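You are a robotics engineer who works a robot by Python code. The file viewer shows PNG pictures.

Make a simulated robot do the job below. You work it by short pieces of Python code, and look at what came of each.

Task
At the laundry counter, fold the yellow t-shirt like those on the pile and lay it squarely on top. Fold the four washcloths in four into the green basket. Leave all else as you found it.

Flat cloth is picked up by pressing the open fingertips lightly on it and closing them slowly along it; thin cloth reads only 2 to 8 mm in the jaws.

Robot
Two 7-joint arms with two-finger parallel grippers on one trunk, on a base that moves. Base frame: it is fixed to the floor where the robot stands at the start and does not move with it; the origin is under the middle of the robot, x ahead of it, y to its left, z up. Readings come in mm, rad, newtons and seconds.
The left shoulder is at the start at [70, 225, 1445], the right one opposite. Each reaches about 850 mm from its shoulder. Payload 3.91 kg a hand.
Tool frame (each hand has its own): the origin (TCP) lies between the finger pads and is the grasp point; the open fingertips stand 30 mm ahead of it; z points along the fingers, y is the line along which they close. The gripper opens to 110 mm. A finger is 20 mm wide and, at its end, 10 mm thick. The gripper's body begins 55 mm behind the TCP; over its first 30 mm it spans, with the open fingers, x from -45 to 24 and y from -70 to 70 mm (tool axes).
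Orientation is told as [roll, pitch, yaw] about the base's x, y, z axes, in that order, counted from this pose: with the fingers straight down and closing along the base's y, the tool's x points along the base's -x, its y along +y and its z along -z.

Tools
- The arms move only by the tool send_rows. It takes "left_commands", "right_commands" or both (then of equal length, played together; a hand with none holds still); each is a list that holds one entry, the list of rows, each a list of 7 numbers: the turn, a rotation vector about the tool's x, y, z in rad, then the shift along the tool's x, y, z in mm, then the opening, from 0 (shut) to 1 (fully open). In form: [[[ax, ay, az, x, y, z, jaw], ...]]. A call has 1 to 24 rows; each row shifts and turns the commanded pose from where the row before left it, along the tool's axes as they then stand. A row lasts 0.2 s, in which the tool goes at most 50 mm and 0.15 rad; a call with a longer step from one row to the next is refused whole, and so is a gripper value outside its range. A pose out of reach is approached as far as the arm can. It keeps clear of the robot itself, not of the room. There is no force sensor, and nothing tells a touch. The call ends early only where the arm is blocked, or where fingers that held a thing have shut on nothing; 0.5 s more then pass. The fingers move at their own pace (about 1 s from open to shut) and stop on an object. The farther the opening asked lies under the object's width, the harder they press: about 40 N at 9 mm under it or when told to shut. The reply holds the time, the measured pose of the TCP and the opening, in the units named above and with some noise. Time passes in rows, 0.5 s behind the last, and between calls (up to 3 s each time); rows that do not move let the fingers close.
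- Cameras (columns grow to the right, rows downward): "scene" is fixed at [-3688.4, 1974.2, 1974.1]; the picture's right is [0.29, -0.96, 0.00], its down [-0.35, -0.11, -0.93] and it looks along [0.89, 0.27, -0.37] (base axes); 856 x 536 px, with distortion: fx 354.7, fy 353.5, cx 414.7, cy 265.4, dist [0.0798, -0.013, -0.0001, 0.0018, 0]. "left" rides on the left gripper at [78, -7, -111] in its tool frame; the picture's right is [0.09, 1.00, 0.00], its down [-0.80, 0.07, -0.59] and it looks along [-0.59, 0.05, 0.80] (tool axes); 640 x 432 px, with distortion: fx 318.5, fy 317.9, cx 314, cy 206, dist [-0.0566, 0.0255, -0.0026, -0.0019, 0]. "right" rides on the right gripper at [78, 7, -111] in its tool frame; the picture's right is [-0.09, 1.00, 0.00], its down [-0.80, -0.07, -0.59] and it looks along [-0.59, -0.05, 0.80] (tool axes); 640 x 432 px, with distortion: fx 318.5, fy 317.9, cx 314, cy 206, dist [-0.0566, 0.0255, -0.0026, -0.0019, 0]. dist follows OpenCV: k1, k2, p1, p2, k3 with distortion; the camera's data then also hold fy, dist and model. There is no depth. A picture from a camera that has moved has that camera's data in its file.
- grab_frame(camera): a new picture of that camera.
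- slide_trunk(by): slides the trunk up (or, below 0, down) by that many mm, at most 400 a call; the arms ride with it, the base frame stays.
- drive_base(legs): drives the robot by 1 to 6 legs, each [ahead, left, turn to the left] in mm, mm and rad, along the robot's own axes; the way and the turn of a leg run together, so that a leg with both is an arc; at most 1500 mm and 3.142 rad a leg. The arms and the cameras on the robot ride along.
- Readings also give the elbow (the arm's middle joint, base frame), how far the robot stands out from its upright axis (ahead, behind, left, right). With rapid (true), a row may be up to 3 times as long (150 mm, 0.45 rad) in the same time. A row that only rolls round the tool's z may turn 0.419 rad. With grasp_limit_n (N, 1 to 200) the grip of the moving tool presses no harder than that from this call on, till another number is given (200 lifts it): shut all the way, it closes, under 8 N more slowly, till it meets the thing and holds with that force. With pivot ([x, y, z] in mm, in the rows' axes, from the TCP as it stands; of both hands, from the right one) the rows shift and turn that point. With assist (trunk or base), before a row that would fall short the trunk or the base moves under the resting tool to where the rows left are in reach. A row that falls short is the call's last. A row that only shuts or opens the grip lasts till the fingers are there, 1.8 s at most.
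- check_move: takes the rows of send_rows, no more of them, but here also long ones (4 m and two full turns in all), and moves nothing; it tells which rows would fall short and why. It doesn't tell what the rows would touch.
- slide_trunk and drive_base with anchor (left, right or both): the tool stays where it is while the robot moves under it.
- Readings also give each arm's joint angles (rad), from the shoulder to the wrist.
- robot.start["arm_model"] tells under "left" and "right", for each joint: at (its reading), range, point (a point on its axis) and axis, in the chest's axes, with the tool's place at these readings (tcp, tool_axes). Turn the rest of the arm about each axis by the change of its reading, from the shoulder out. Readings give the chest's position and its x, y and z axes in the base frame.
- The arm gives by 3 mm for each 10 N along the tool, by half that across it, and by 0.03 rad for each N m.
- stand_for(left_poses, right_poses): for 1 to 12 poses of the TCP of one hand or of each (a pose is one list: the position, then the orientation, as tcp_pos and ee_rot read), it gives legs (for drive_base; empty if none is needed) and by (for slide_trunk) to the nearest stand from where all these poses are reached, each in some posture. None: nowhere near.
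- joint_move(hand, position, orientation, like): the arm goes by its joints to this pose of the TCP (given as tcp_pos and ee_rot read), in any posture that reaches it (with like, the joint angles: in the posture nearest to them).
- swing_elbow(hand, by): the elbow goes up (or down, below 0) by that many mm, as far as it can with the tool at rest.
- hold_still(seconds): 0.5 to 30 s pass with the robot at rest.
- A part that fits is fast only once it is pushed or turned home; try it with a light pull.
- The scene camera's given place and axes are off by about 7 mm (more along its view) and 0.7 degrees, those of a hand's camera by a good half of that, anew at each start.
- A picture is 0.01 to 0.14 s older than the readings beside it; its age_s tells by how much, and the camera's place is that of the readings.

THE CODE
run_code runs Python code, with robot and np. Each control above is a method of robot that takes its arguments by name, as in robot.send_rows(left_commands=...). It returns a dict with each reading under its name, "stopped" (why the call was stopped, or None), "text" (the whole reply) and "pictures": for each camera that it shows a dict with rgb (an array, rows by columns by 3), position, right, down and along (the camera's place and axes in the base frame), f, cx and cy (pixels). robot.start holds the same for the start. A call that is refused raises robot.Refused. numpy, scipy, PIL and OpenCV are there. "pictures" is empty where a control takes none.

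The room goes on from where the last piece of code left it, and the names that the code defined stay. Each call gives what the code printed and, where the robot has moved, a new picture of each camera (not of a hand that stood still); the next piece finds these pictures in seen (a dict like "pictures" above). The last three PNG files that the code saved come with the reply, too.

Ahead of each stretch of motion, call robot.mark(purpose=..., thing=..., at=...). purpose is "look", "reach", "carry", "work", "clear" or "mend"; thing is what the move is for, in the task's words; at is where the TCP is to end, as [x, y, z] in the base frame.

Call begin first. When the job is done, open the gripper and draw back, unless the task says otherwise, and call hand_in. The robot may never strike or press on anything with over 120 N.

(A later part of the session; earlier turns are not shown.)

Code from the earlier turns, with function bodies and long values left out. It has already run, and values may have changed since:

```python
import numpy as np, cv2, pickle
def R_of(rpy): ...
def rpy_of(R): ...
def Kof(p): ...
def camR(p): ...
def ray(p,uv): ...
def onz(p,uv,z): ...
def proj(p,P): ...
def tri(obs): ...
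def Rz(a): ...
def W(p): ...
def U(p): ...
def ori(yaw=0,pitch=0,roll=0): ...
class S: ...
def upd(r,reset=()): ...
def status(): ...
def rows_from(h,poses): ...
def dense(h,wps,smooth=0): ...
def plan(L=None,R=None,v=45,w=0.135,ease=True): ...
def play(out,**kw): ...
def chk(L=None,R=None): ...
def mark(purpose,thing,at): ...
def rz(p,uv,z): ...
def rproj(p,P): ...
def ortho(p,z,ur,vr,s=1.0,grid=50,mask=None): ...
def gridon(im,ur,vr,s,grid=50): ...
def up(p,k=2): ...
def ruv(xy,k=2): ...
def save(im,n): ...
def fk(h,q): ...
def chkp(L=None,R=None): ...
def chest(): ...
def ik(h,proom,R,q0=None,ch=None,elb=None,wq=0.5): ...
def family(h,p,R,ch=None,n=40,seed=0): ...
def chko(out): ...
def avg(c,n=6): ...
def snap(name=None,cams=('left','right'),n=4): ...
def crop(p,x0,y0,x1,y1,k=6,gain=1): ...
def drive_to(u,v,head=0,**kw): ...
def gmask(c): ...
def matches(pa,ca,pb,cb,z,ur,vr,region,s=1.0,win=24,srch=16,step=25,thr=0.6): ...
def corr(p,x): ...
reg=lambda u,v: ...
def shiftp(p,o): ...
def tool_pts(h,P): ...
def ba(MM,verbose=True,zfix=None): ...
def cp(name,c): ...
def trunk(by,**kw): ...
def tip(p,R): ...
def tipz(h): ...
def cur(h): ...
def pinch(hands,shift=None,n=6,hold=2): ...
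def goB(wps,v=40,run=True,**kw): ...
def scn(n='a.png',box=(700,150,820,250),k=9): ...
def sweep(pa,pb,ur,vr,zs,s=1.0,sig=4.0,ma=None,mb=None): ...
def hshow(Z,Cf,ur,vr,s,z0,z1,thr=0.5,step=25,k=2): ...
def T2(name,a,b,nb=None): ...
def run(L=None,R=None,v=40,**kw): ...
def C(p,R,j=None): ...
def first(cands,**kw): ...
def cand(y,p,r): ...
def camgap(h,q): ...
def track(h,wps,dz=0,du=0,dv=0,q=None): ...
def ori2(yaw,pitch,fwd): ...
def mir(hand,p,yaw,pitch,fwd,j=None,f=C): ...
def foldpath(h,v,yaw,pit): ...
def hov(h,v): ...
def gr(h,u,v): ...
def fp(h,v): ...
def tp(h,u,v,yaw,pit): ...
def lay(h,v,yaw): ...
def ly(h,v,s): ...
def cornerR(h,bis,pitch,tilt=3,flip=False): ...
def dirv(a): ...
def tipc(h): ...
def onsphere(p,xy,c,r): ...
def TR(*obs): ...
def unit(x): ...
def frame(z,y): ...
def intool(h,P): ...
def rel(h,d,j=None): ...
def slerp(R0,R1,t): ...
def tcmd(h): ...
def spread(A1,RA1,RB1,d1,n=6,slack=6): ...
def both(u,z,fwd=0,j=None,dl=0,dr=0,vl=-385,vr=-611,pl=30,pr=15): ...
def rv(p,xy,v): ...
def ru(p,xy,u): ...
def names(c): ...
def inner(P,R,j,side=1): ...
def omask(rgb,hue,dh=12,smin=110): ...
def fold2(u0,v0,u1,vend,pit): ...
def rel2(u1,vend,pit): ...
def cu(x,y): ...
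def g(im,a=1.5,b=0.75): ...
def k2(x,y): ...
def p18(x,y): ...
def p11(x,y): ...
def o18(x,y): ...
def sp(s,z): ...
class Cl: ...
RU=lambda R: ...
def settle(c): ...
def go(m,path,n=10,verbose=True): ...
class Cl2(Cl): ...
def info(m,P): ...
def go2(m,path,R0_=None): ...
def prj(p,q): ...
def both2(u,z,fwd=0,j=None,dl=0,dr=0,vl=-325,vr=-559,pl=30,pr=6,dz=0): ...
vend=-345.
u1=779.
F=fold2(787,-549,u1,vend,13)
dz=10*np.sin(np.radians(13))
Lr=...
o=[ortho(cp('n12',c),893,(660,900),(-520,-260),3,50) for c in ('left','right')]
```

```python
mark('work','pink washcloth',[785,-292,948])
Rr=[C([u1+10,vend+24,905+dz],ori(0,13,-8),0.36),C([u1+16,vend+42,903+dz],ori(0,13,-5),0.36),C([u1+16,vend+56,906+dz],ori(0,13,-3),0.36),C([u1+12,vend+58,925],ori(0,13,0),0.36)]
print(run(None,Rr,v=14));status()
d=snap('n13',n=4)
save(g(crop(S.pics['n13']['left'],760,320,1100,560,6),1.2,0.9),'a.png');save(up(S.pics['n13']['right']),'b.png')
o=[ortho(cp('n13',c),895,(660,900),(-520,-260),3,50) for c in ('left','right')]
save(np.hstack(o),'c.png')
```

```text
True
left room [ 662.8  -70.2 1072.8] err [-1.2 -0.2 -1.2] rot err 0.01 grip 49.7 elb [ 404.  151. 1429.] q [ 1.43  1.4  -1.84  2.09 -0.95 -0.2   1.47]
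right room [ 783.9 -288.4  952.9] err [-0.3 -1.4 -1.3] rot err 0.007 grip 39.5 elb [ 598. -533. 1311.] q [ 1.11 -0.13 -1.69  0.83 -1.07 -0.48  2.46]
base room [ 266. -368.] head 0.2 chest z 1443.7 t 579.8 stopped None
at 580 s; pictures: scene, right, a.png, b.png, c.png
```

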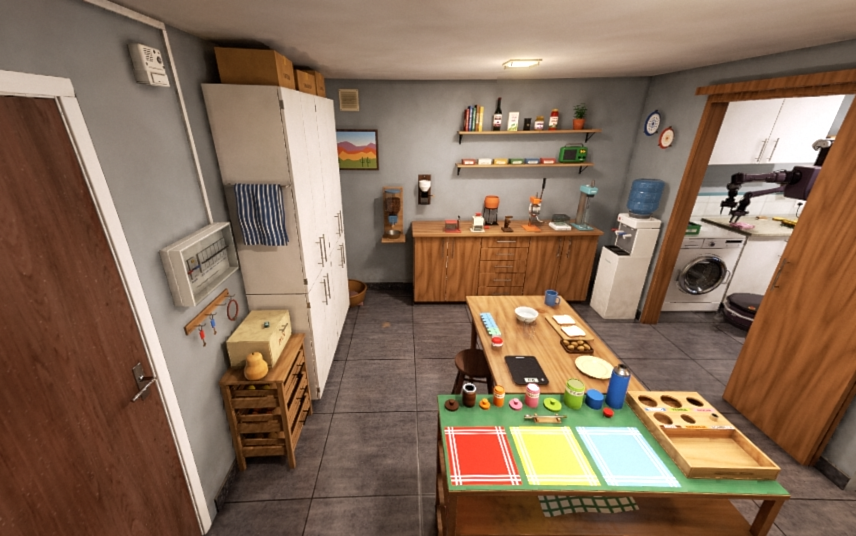

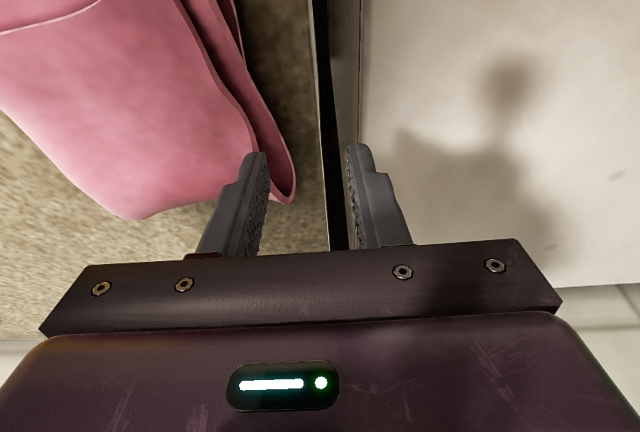

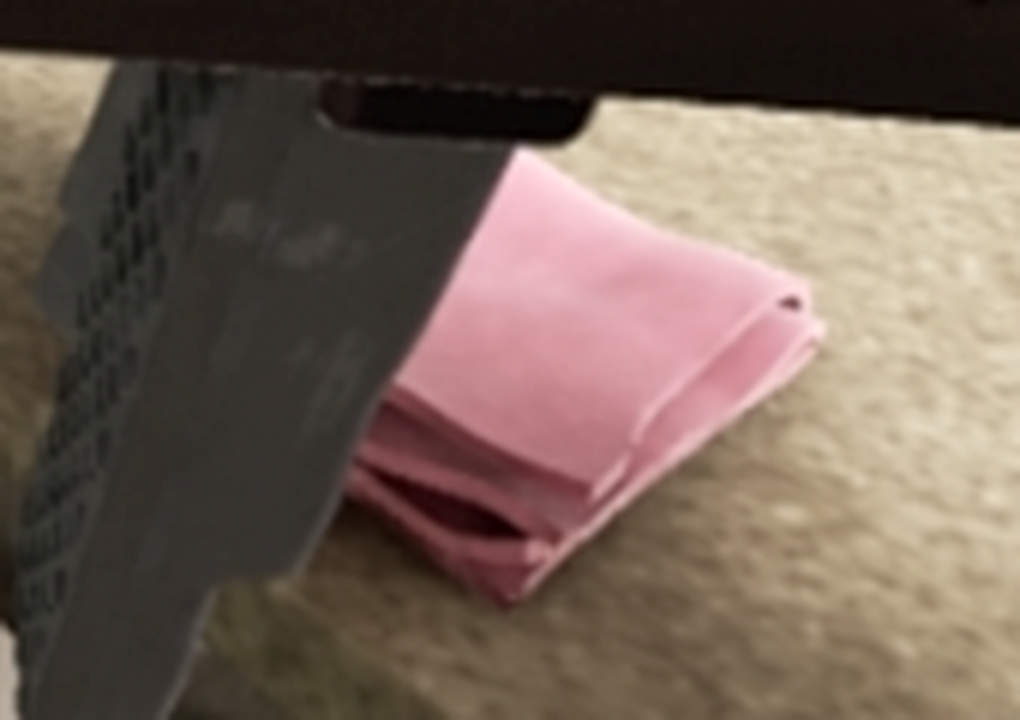

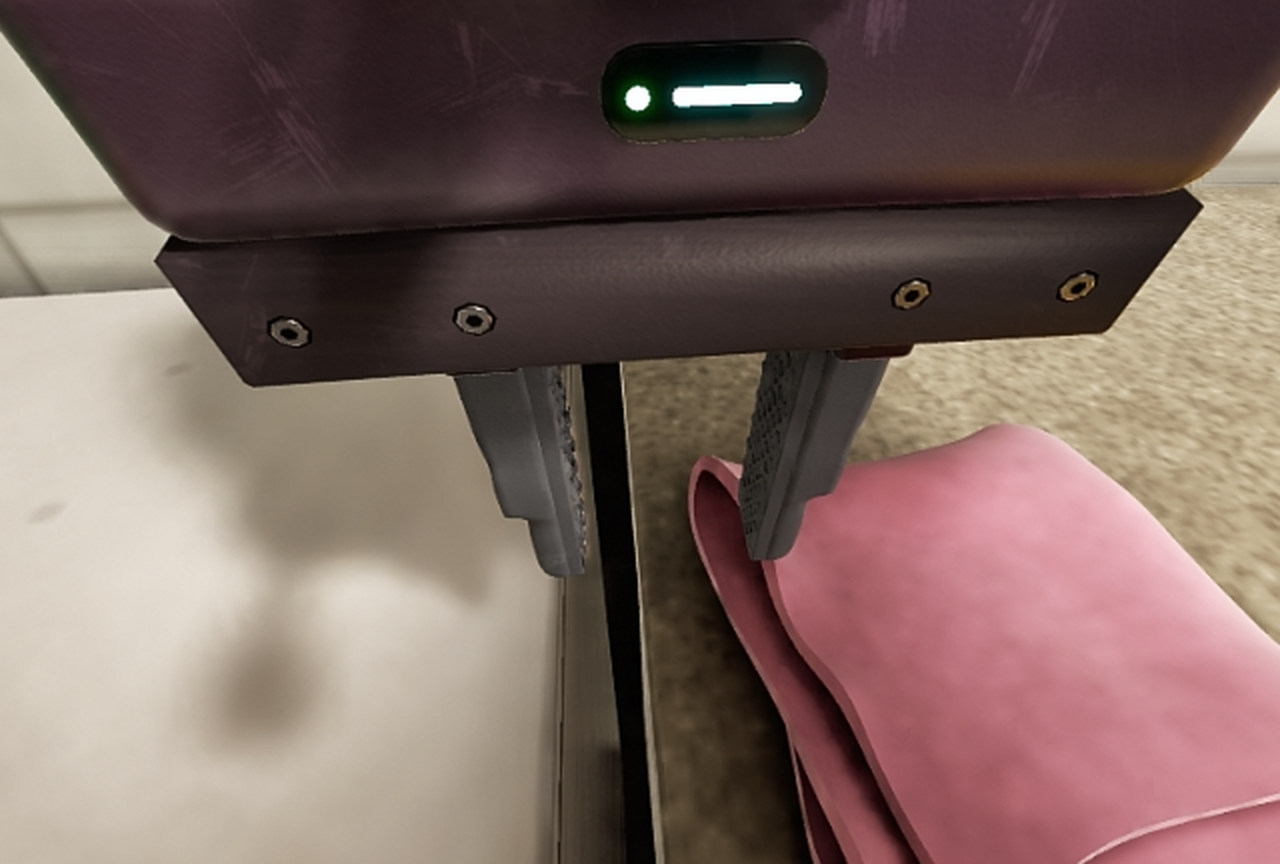

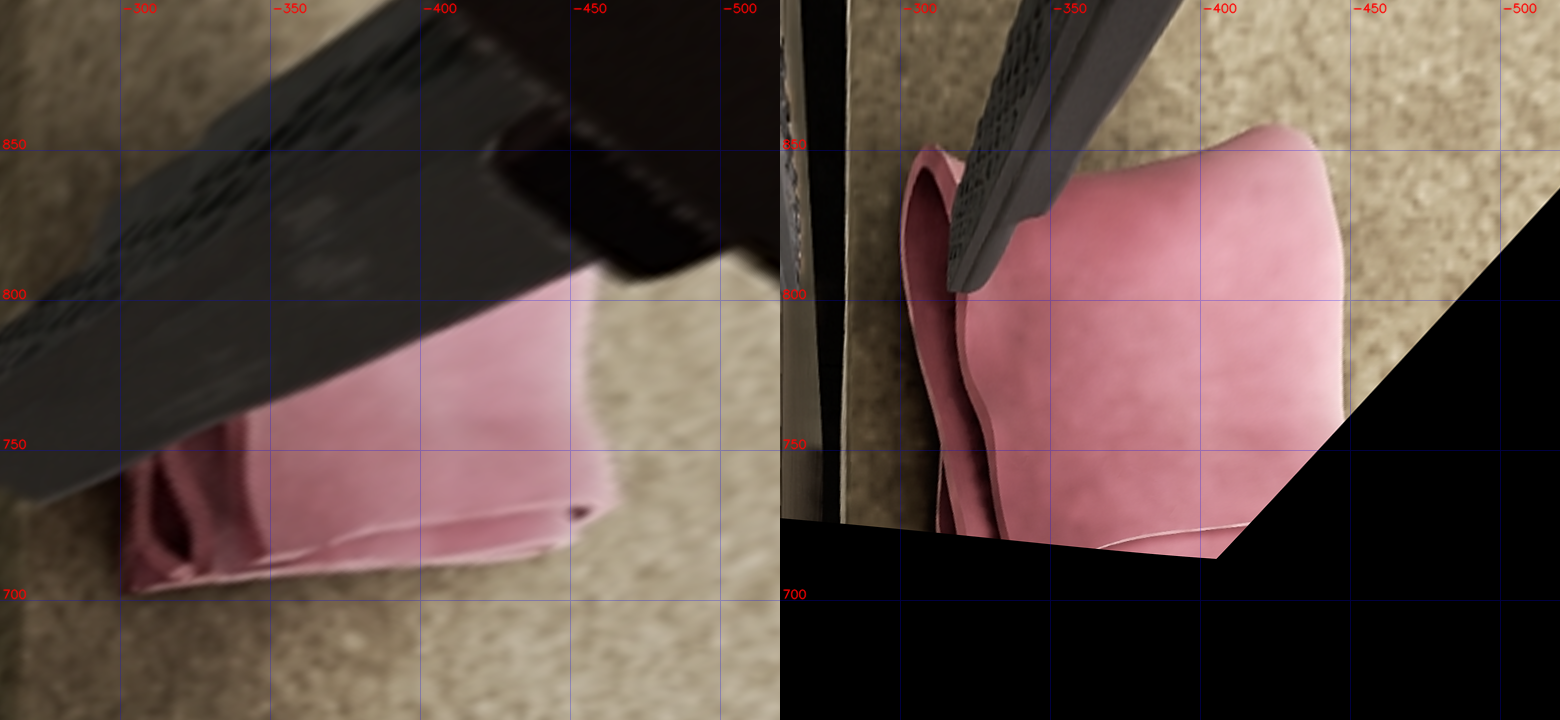

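```python
mark('reach','pink washcloth',[762,-433,975])
Rr=[C([783,-320,965],ori(0,13,4),0.36),C([750,-460,1015],ori(22,26,3),0.36),C([715,-590,1038],ori(48,42),0.36),C([690,-645,1042],ori(60,50),0.36)]
L=[C([672,-85,1045],ori(-38,15),0.45),C([700,-190,1035],ori(-26,14,3),0.45),C([745,-340,995],ori(-9,13,8),0.45),C([766,-426,945],ori(0,12,10),0.45)]
print(run(L,Rr,v=36));status()
d=snap('n14',n=4)
save(up(S.pics['n14']['left']),'a.png');save(up(S.pics['n14']['right']),'b.png')
o=[ortho(cp('n14',c),890,(660,900),(-520,-260),3,50) for c in ('left','right')]
save(np.hstack(o),'c.png')
```

```text
True
left room [ 759.3 -432.   973.6] err [-0.5 -0.8 -0.3] rot err 0.004 grip 49.7 elb [ 603. -227. 1336.] q [ 1.2  -0.22 -1.83  0.85 -1.27 -0.42  2.7 ]
right room [ 677.8 -669.2 1062.3] err [-0.7 -4.3  1. ] rot err 0.002 grip 39.5 elb [ 355. -892. 1429.] q [ 1.16  1.55 -1.88  1.89 -0.24  0.4   0.85]
base room [ 266. -368.] head 0.2 chest z 1444.4 t 584.0 stopped None
at 584 s; pictures: scene, right, left, a.png, b.png, c.png
```

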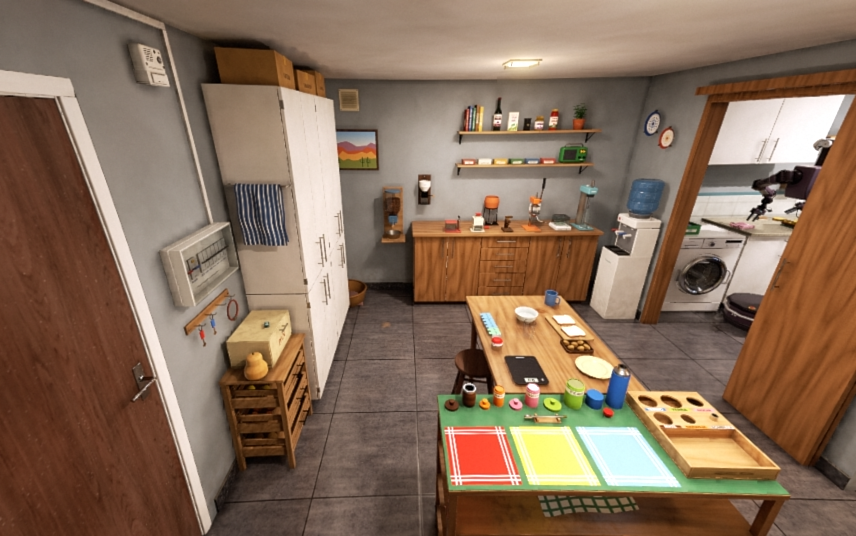

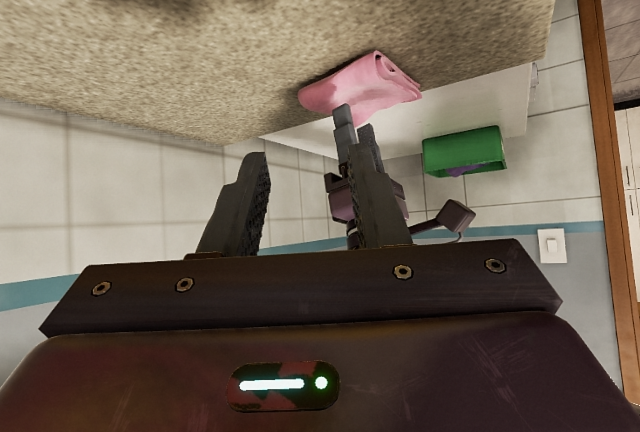

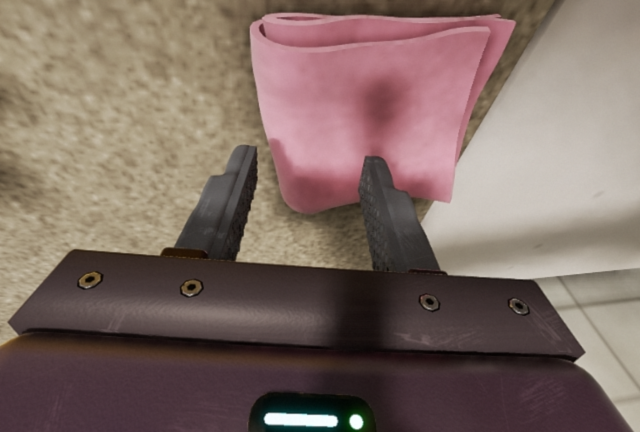

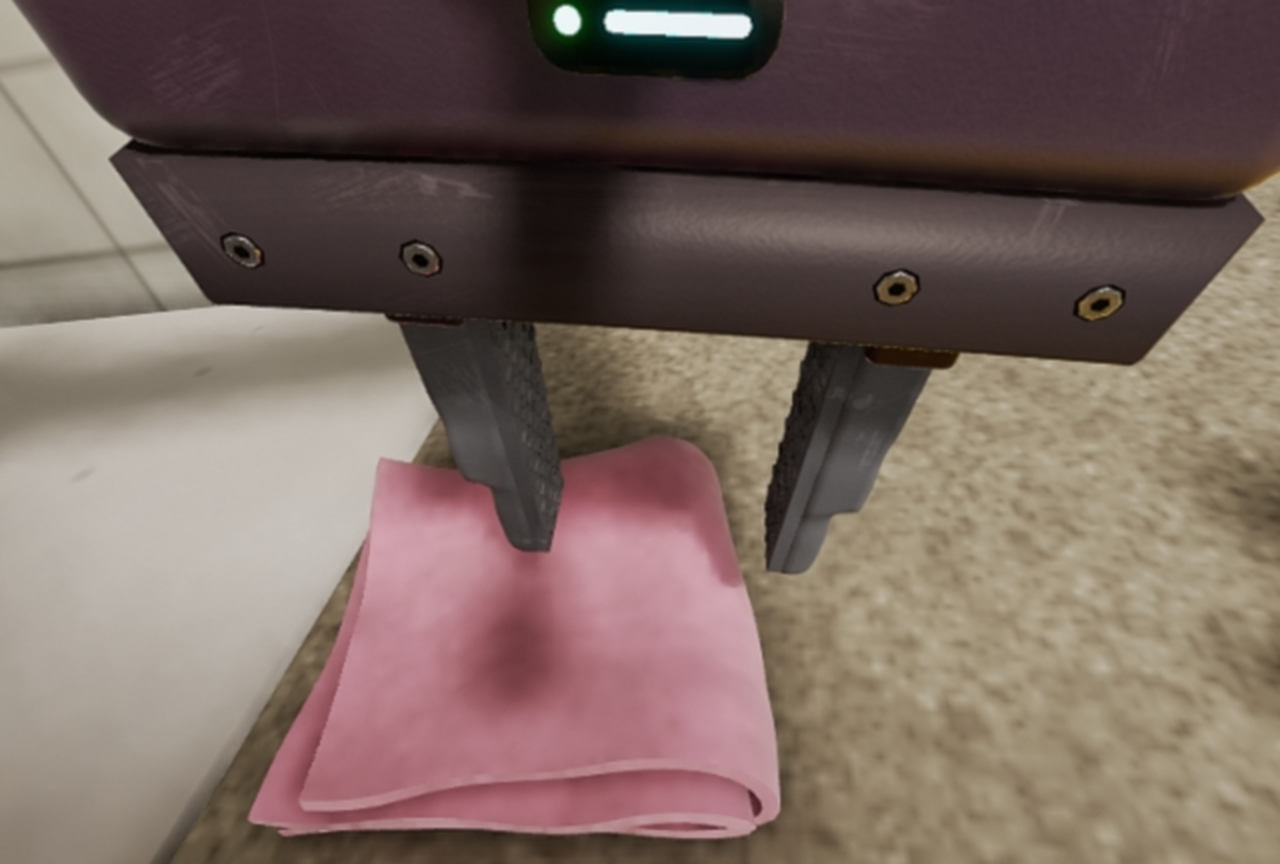

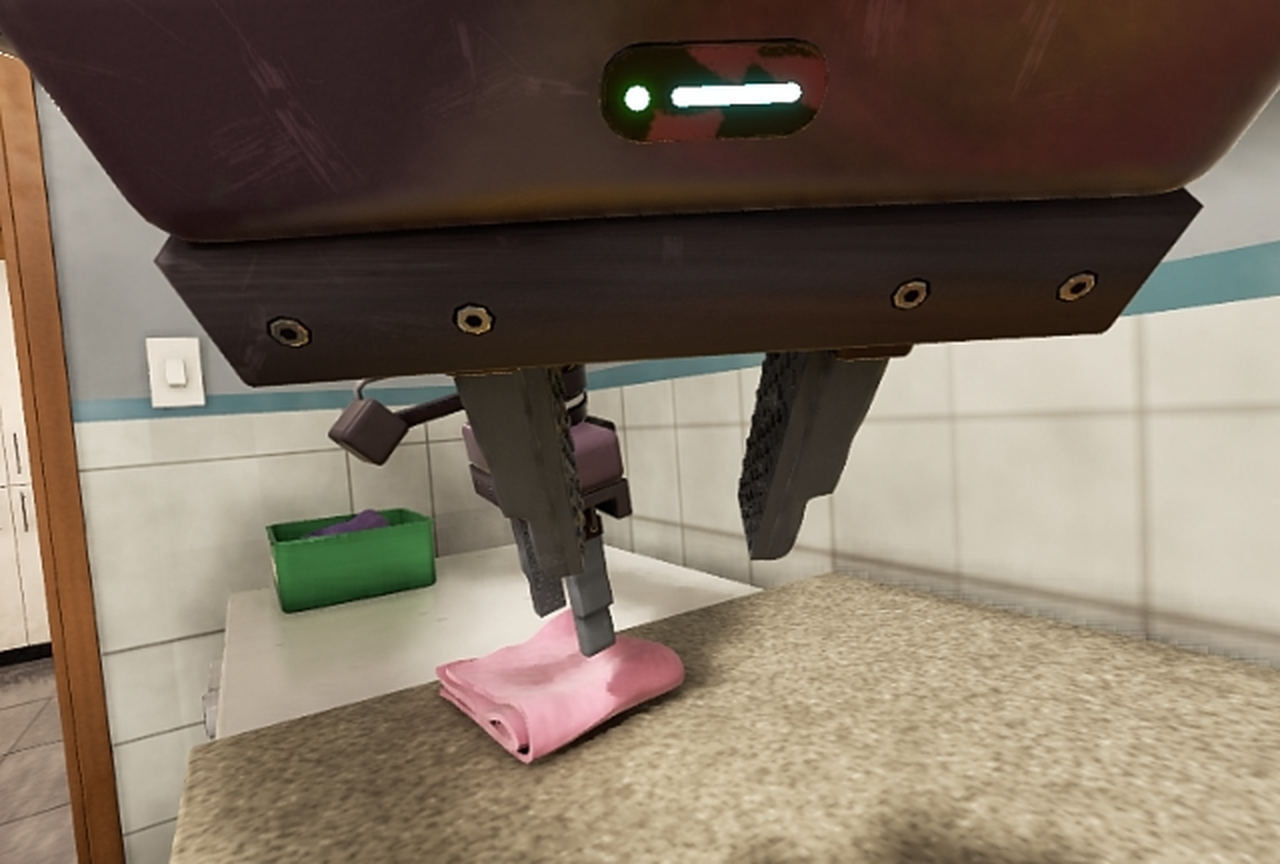

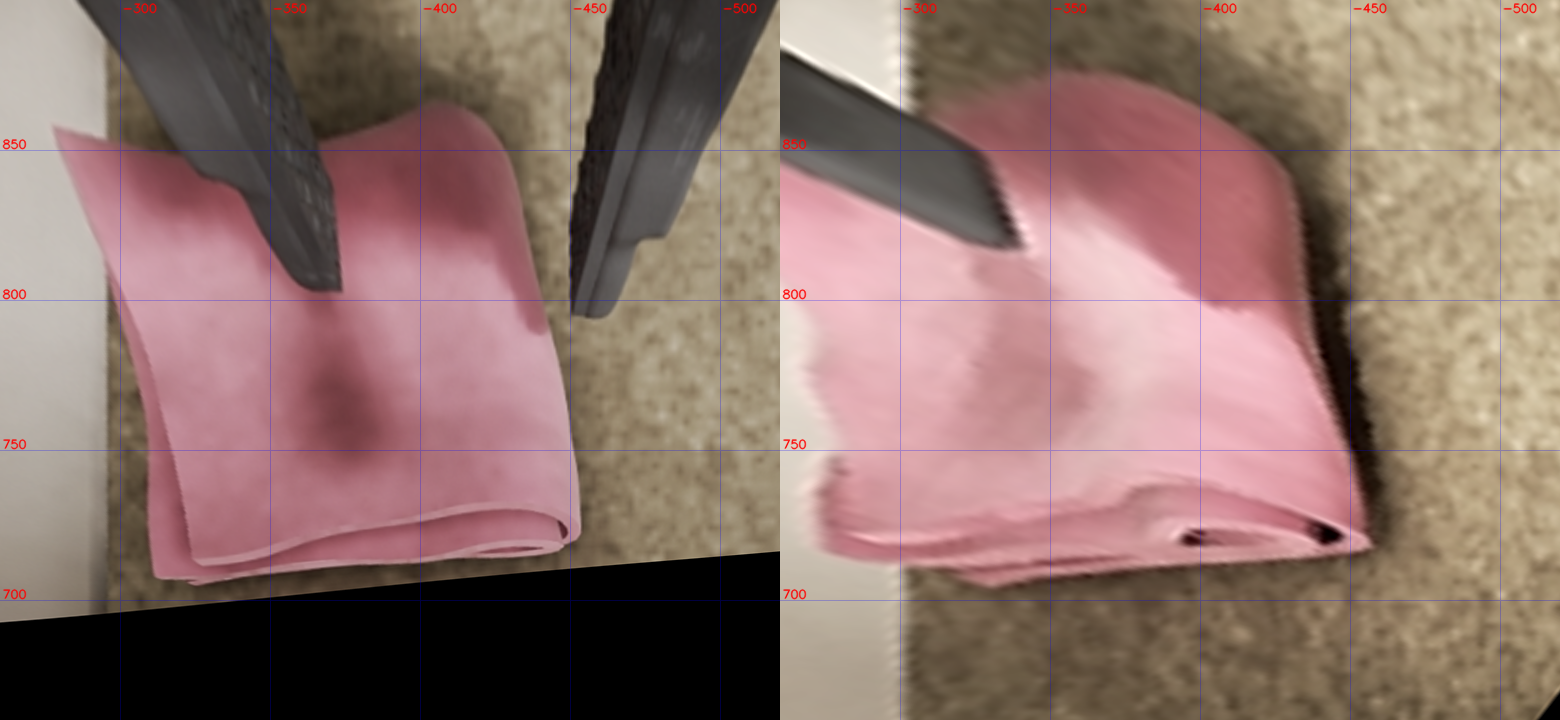

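```python
d=snap('n15',('right',),n=10)
save(np.hstack([g(crop(S.pics['n15']['right'],250,470,450,630,9),1.3,0.8),g(crop(S.pics['m4']['right'],430,690,630,850,9),1.3,0.8)]),'a.png')
print(TR(('m4','right',(541,725)),('n15','right',(370,511))))
print(sorted(S.pics.keys()))
```

```text
(array([771.9, 340.3, 957. ]), [3.3, 3.3])
['k1', 'k2', 'k3', 'k4', 'k5', 'k6', 'k7', 'k8', 'k9', 'm1', 'm10', 'm11', 'm12', 'm13', 'm14', 'm15', 'm2', 'm3', 'm4', 'm5', 'm6', 'm7', 'm8', 'm9', 'n1', 'n10', 'n11', 'n12', 'n13', 'n14', 'n15', 'n2', 'n3', 'n4', 'n5', 'n6', 'n7', 'n8', 'n9', 'o1', 'o10', 'o11', 'o12', 'o13', 'o14', 'o15', 'o16', 'o17', 'o18', 'o19', 'o2', 'o20', 'o21', 'o22', 'o23', 'o24', 'o25', 'o26', 'o27', 'o28', 'o29', 'o3', 'o30', 'o31', 'o32', 'o4', 'o5', 'o6', 'o7', 'o8', 'o9', 'p1', 'p10', 'p11', 'p12', 'p13', 'p14', 'p15', 'p16', 'p17', 'p18', 'p2', 'p3', 'p4', 'p5', 'p6', 'p7', 'p8', 'p9', 's1', 's10', 's11', 's12', 's13', 's14', 's15', 's16', 's17', 's18', 's19', 's2', 's20', 's21', 's22', 's23', 's24', 's25', 's26', 's27', 's28', 's29', 's3', 's30', 's31', 's32', 's33', 's34', 's35', 's36', 's37', 's38', 's4', 's5', 's6', 's7', 's8', 's9', 'start', 't0', 't1', 't2', 't3', 't4', 't5', 'w1', 'w10', 'w11', 'w12', 'w13', 'w14', 'w15', 'w16', 'w17', 'w18', 'w19', 'w2', 'w20', 'w21', 'w22', 'w23', 'w24', 'w25', 'w26', 'w3', 'w4', 'w5', 'w5b', 'w6', 'w7', 'w8', 'w9']
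at 584 s; pictures: a.png
```

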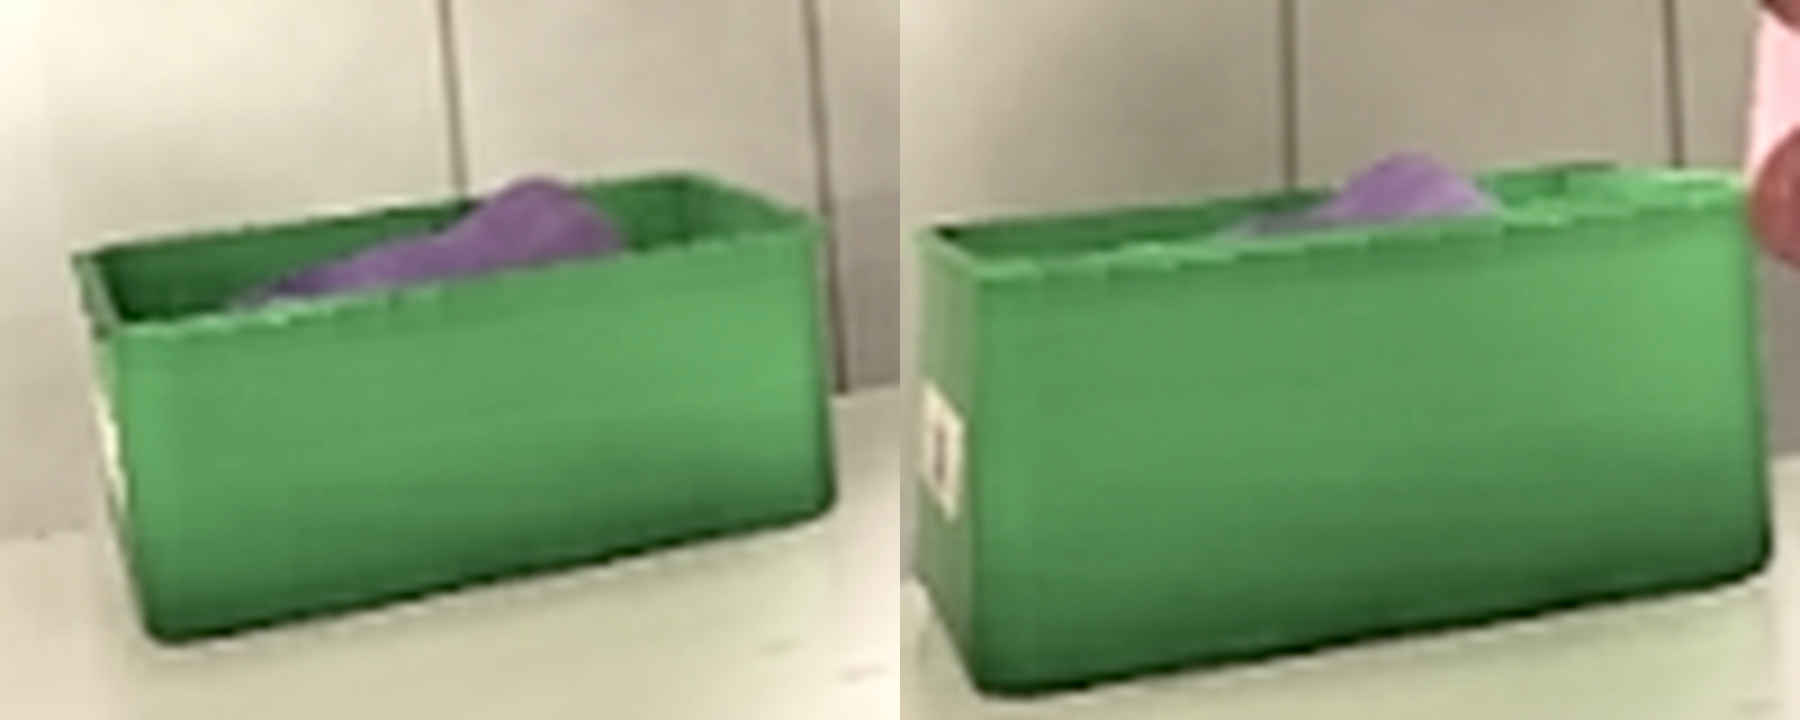

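```python
for i,n in enumerate(['p17','p18']):
    print(n,S.pics[n].keys(),U(np.array(cp(n,'left')['position'])))
    save(g(up(S.pics[n]['left']),1.3,0.8),'ab'[i]+'.png')
```

```text
p17 dict_keys(['left']) [ 602.54924915  173.89760527 1027.81821498]
p18 dict_keys(['left']) [ 611.83581971  176.12421986 1136.49172145]
at 584 s; pictures: a.png, b.png
```

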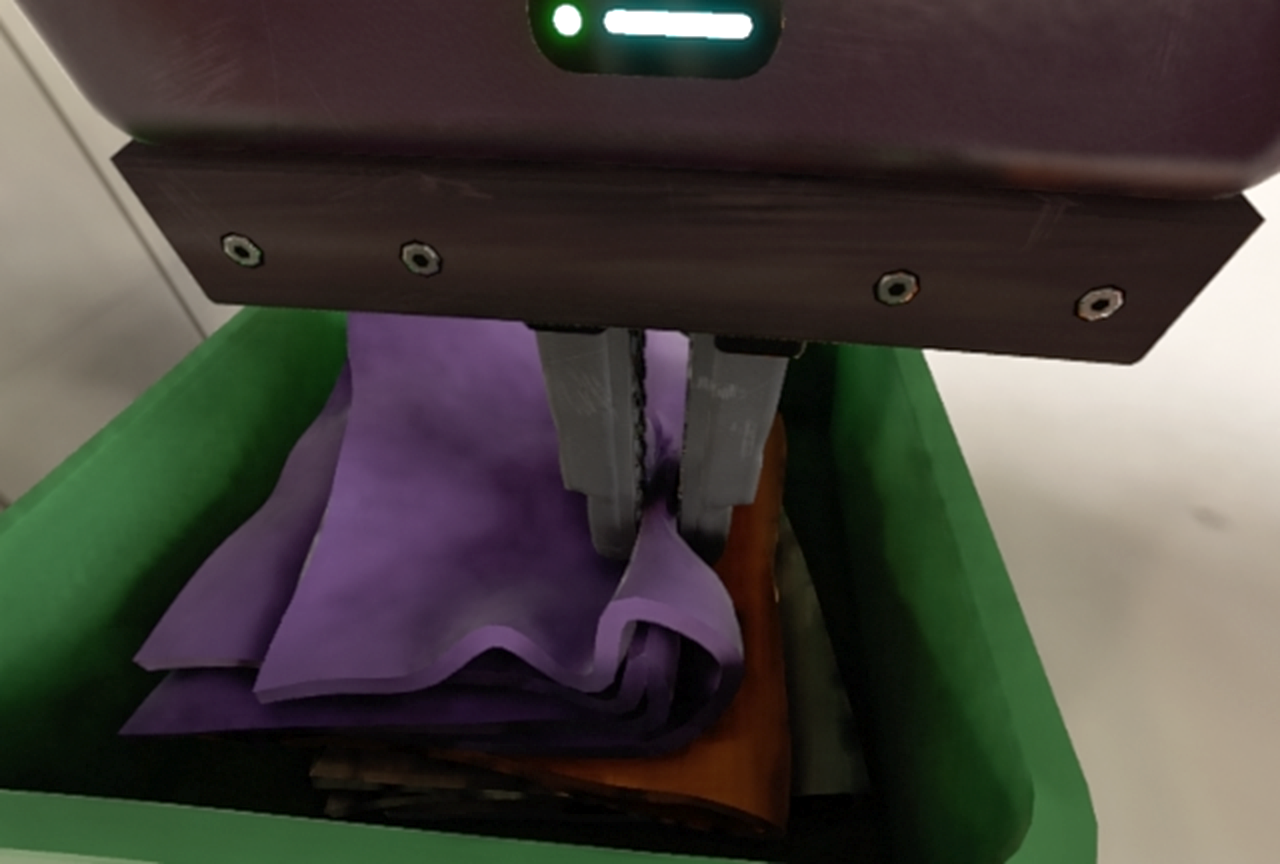

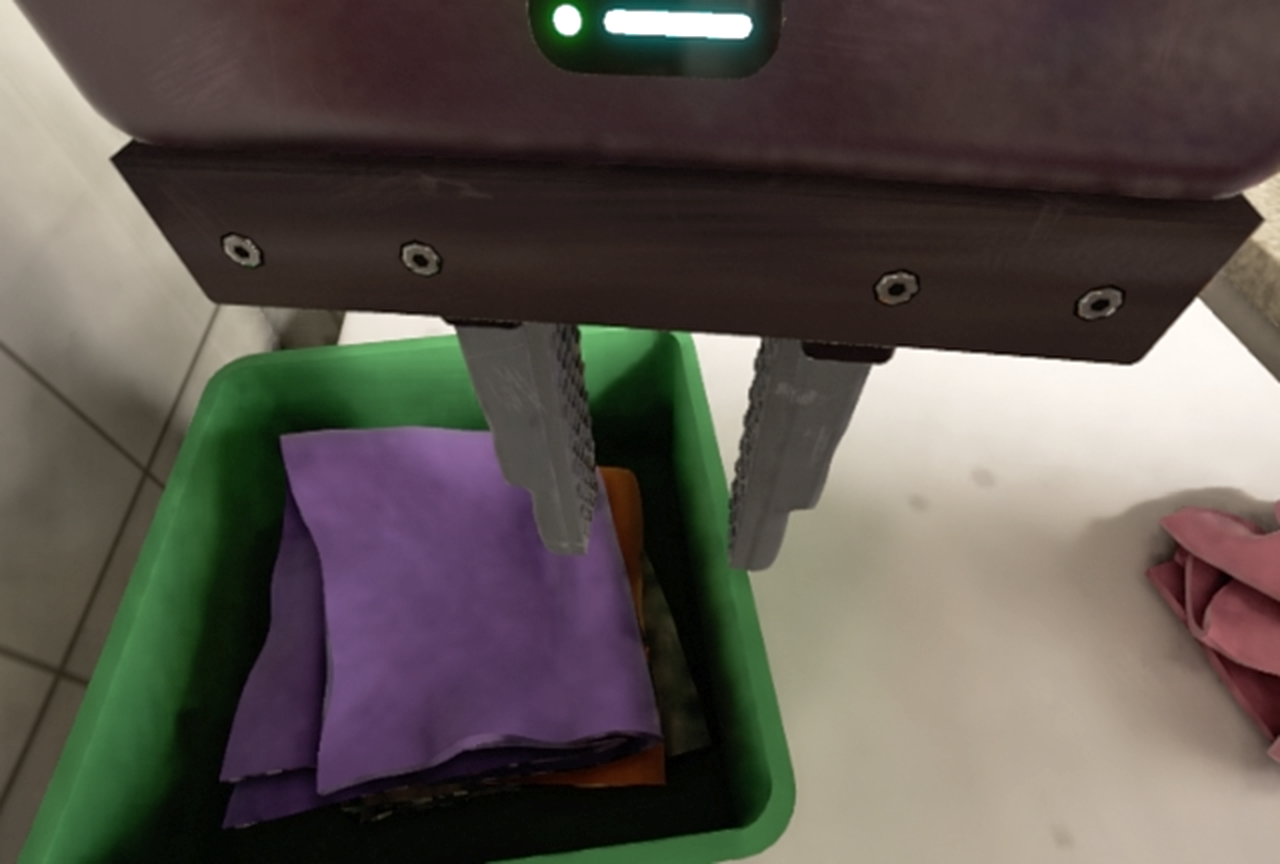

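```python
for n,xy in (('n15',(370,510)),('m4',(543,724))):
    print(n,[rv(cp(n,'right'),xy,v).round() for v in (180,220,260,300)])
for xy in [(282,436),(390,427),(490,432),(595,460),(660,738),(222,780),(320,793),(480,740)]:
    print(xy,[rz(cp('p18','left'),ruv(xy),z)[0].round() for z in (905,925,945,955)])
print(TR(('p17','left',(135,660)),('p18','left',(220,779))),TR(('p17','left',(255,692)),('p18','left',(318,792))),TR(('p17','left',(122,733)),('p18','left',(223,826))))
for xy in [(303,537),(345,522)]:print(xy,[rv(cp('n15','right'),xy,v).round() for v in (200,250,300)])
```

```text
n15 [array([750., 180., 973.]), array([756., 220., 969.]), array([762., 260., 965.]), array([769., 300., 961.])]
m4 [array([737., 180., 965.]), array([746., 220., 964.]), array([755., 260., 962.]), array([763., 300., 961.])]
(282, 436) [array([811., 328., 905.]), array([794., 314., 925.]), array([777., 301., 945.]), array([768., 295., 955.])]
(390, 427) [array([810., 277., 905.]), array([793., 268., 925.]), array([776., 259., 945.]), array([768., 255., 955.])]
(490, 432) [array([802., 229., 905.]), array([785., 225., 925.]), array([769., 220., 945.]), array([761., 218., 955.])]
(595, 460) [array([780., 182., 905.]), array([765., 181., 925.]), array([751., 181., 945.]), array([744., 180., 955.])]
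(660, 738) [array([661., 167., 905.]), array([656., 168., 925.]), array([652., 169., 945.]), array([650., 169., 955.])]
(222, 780) [array([663., 315., 905.]), array([659., 303., 925.]), array([654., 291., 945.]), array([652., 285., 955.])]
(320, 793) [array([656., 281., 905.]), array([652., 272., 925.]), array([648., 263., 945.]), array([646., 258., 955.])]
(480, 740) [array([667., 229., 905.]), array([662., 224., 925.]), array([657., 220., 945.]), array([655., 217., 955.])]
(array([661.2, 309.2, 915.6]), [0.0, 0.0]) (array([655.3, 276.5, 914.8]), [1.4, 1.4]) (array([649.4, 310.6, 905.2]), [0.2, 0.2])
(303, 537) [array([663., 200., 946.]), array([666., 250., 940.]), array([670., 300., 933.])]
(345, 522) [array([718., 200., 959.]), array([724., 250., 953.]), array([730., 300., 947.])]
at 584 s; pictures: none, as the robot has not moved
```

```python
Rg=ori(0,12,10)
mark('reach','pink washcloth',[762,-432,916])
print(run([C([768,-427,910],Rg,0.45),C([768,-427,887.5],Rg,0.45)],None,v=22))
print(tipc('left'))
pinch(['left'],{'left':np.array([0,21,1.5])},7)
status();print(tipc('left'))
d=snap('n16',n=4)
save(up(S.pics['n16']['left']),'a.png');save(g(crop(S.pics['n16']['right'],380,540,760,820,5),1.1,0.9),'b.png')
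```

```text
True
[ 767.29600949 -428.47489481  889.32086582]
left room [ 760.7 -414.4  921.6] err [-1.1 -3.2  3.7] rot err 0.008 grip 9.2 elb [ 589. -219. 1302.] q [ 1.08 -0.19 -1.79  0.75 -1.14 -0.51  2.53]
right room [ 677.6 -669.  1062.5] err [-0.9 -4.1  1.2] rot err 0.004 grip 39.5 elb [ 355. -892. 1428.] q [ 1.16  1.55 -1.88  1.89 -0.24  0.4   0.85]
base room [ 266. -368.] head 0.2 chest z 1443.2 t 587.9 stopped None
[ 766.88094819 -409.48454682  892.66240439]
at 588 s; pictures: scene, left, a.png, b.png
```

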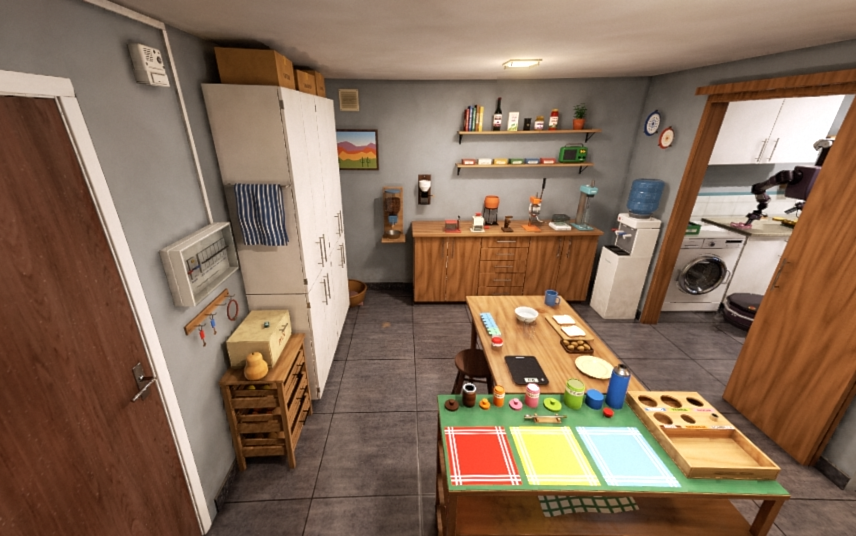

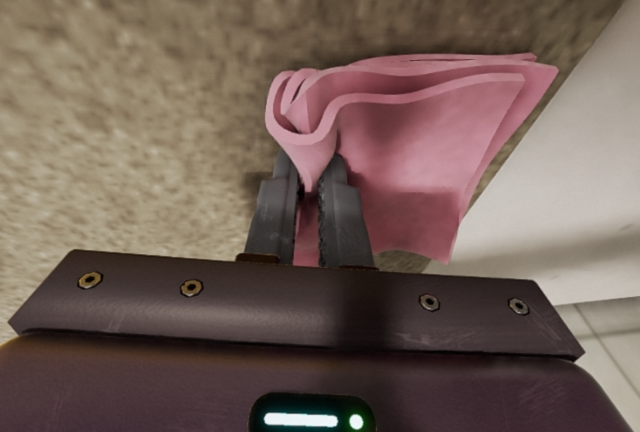

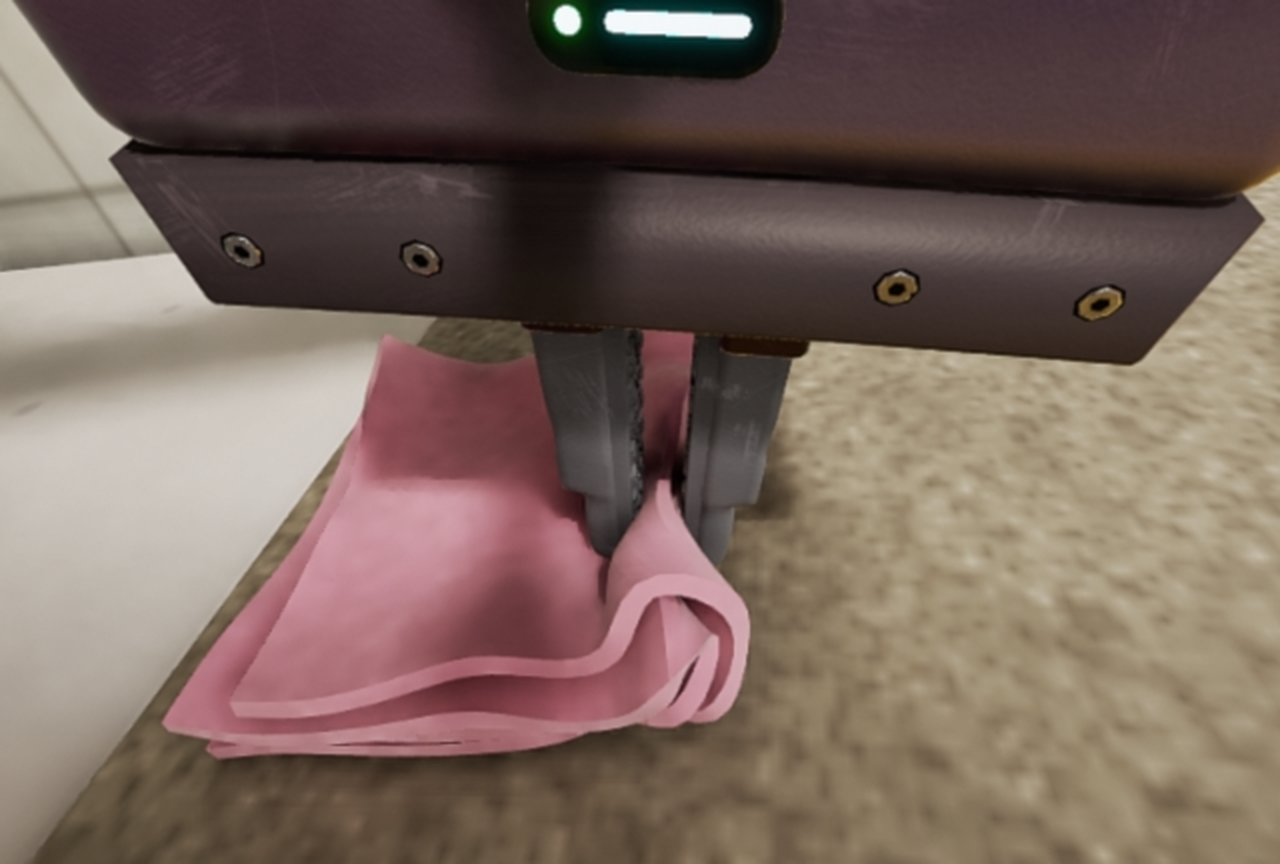

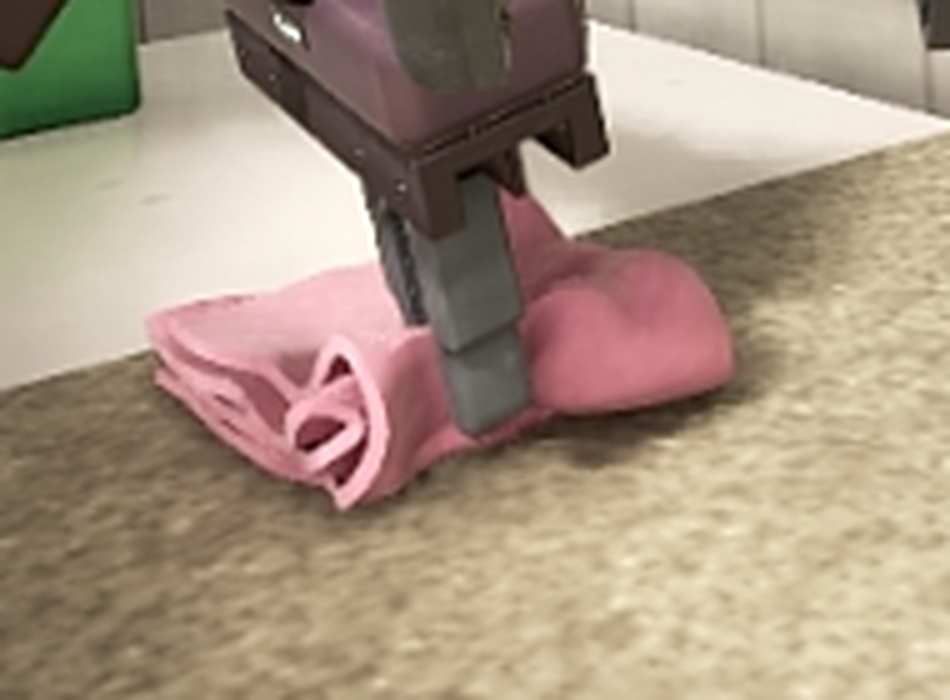

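```python
mark('carry','pink washcloth into the green basket',[700,200,960])
L=[C([763,-395,925],ori(0,12,10)),C([755,-360,985],ori(0,12,8)),C([742,-300,1055],ori(0,12,6)),C([722,-150,1095],ori(0,12,5)),C([710,100,1108],ori(0,12,6)),C([706,235,1100],ori(0,12,8))]
print(run(L,None,v=32));status()
```

```text
True
left room [ 698.6  233.5 1125.5] err [-1.2  2.7 -3.6] rot err 0.006 grip 9.0 elb [ 363.  157. 1441.] q [ 1.62  1.54 -1.83  1.45 -1.15 -0.09  1.49]
right room [ 677.7 -666.9 1062.8] err [-0.8 -2.   1.5] rot err 0.004 grip 39.5 elb [ 356. -892. 1429.] q [ 1.16  1.55 -1.89  1.88 -0.24  0.4   0.85]
base room [ 266. -368.] head 0.2 chest z 1444.4 t 594.9 stopped None
at 595 s; pictures: scene, left
```

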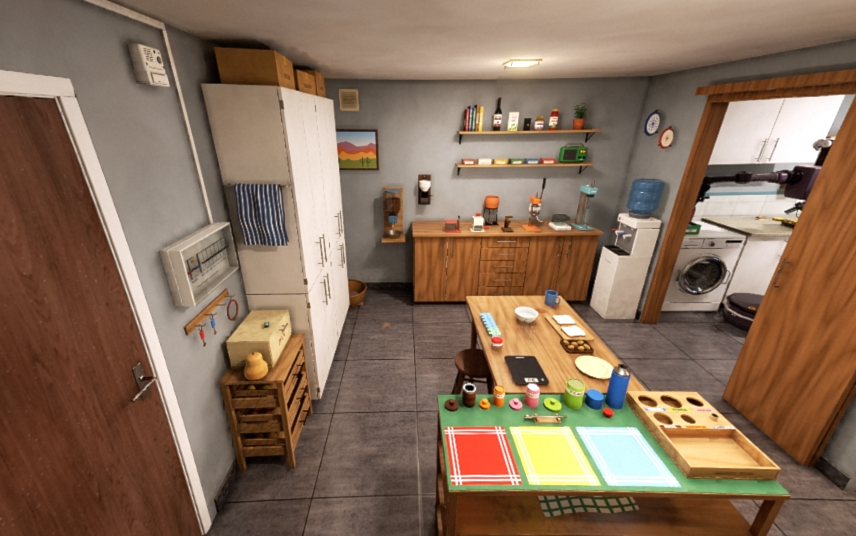

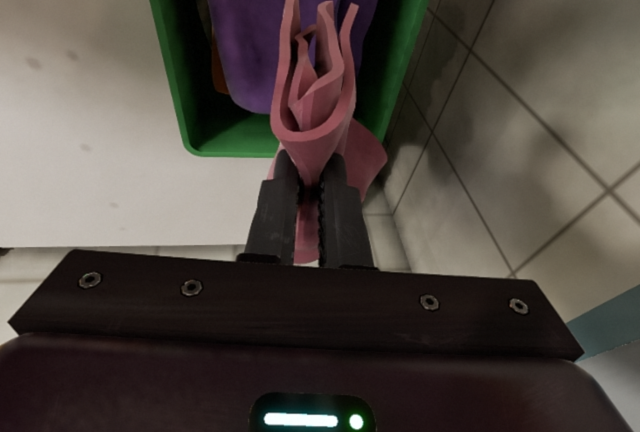

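```python
d=snap('n17',n=6)
save(g(up(S.pics['n17']['left']),1.2,0.85),'a.png');save(g(crop(S.pics['n17']['right'],220,380,500,630,8),1.2,0.85),'b.png')
```

```text
at 598 s; pictures: a.png, b.png
```

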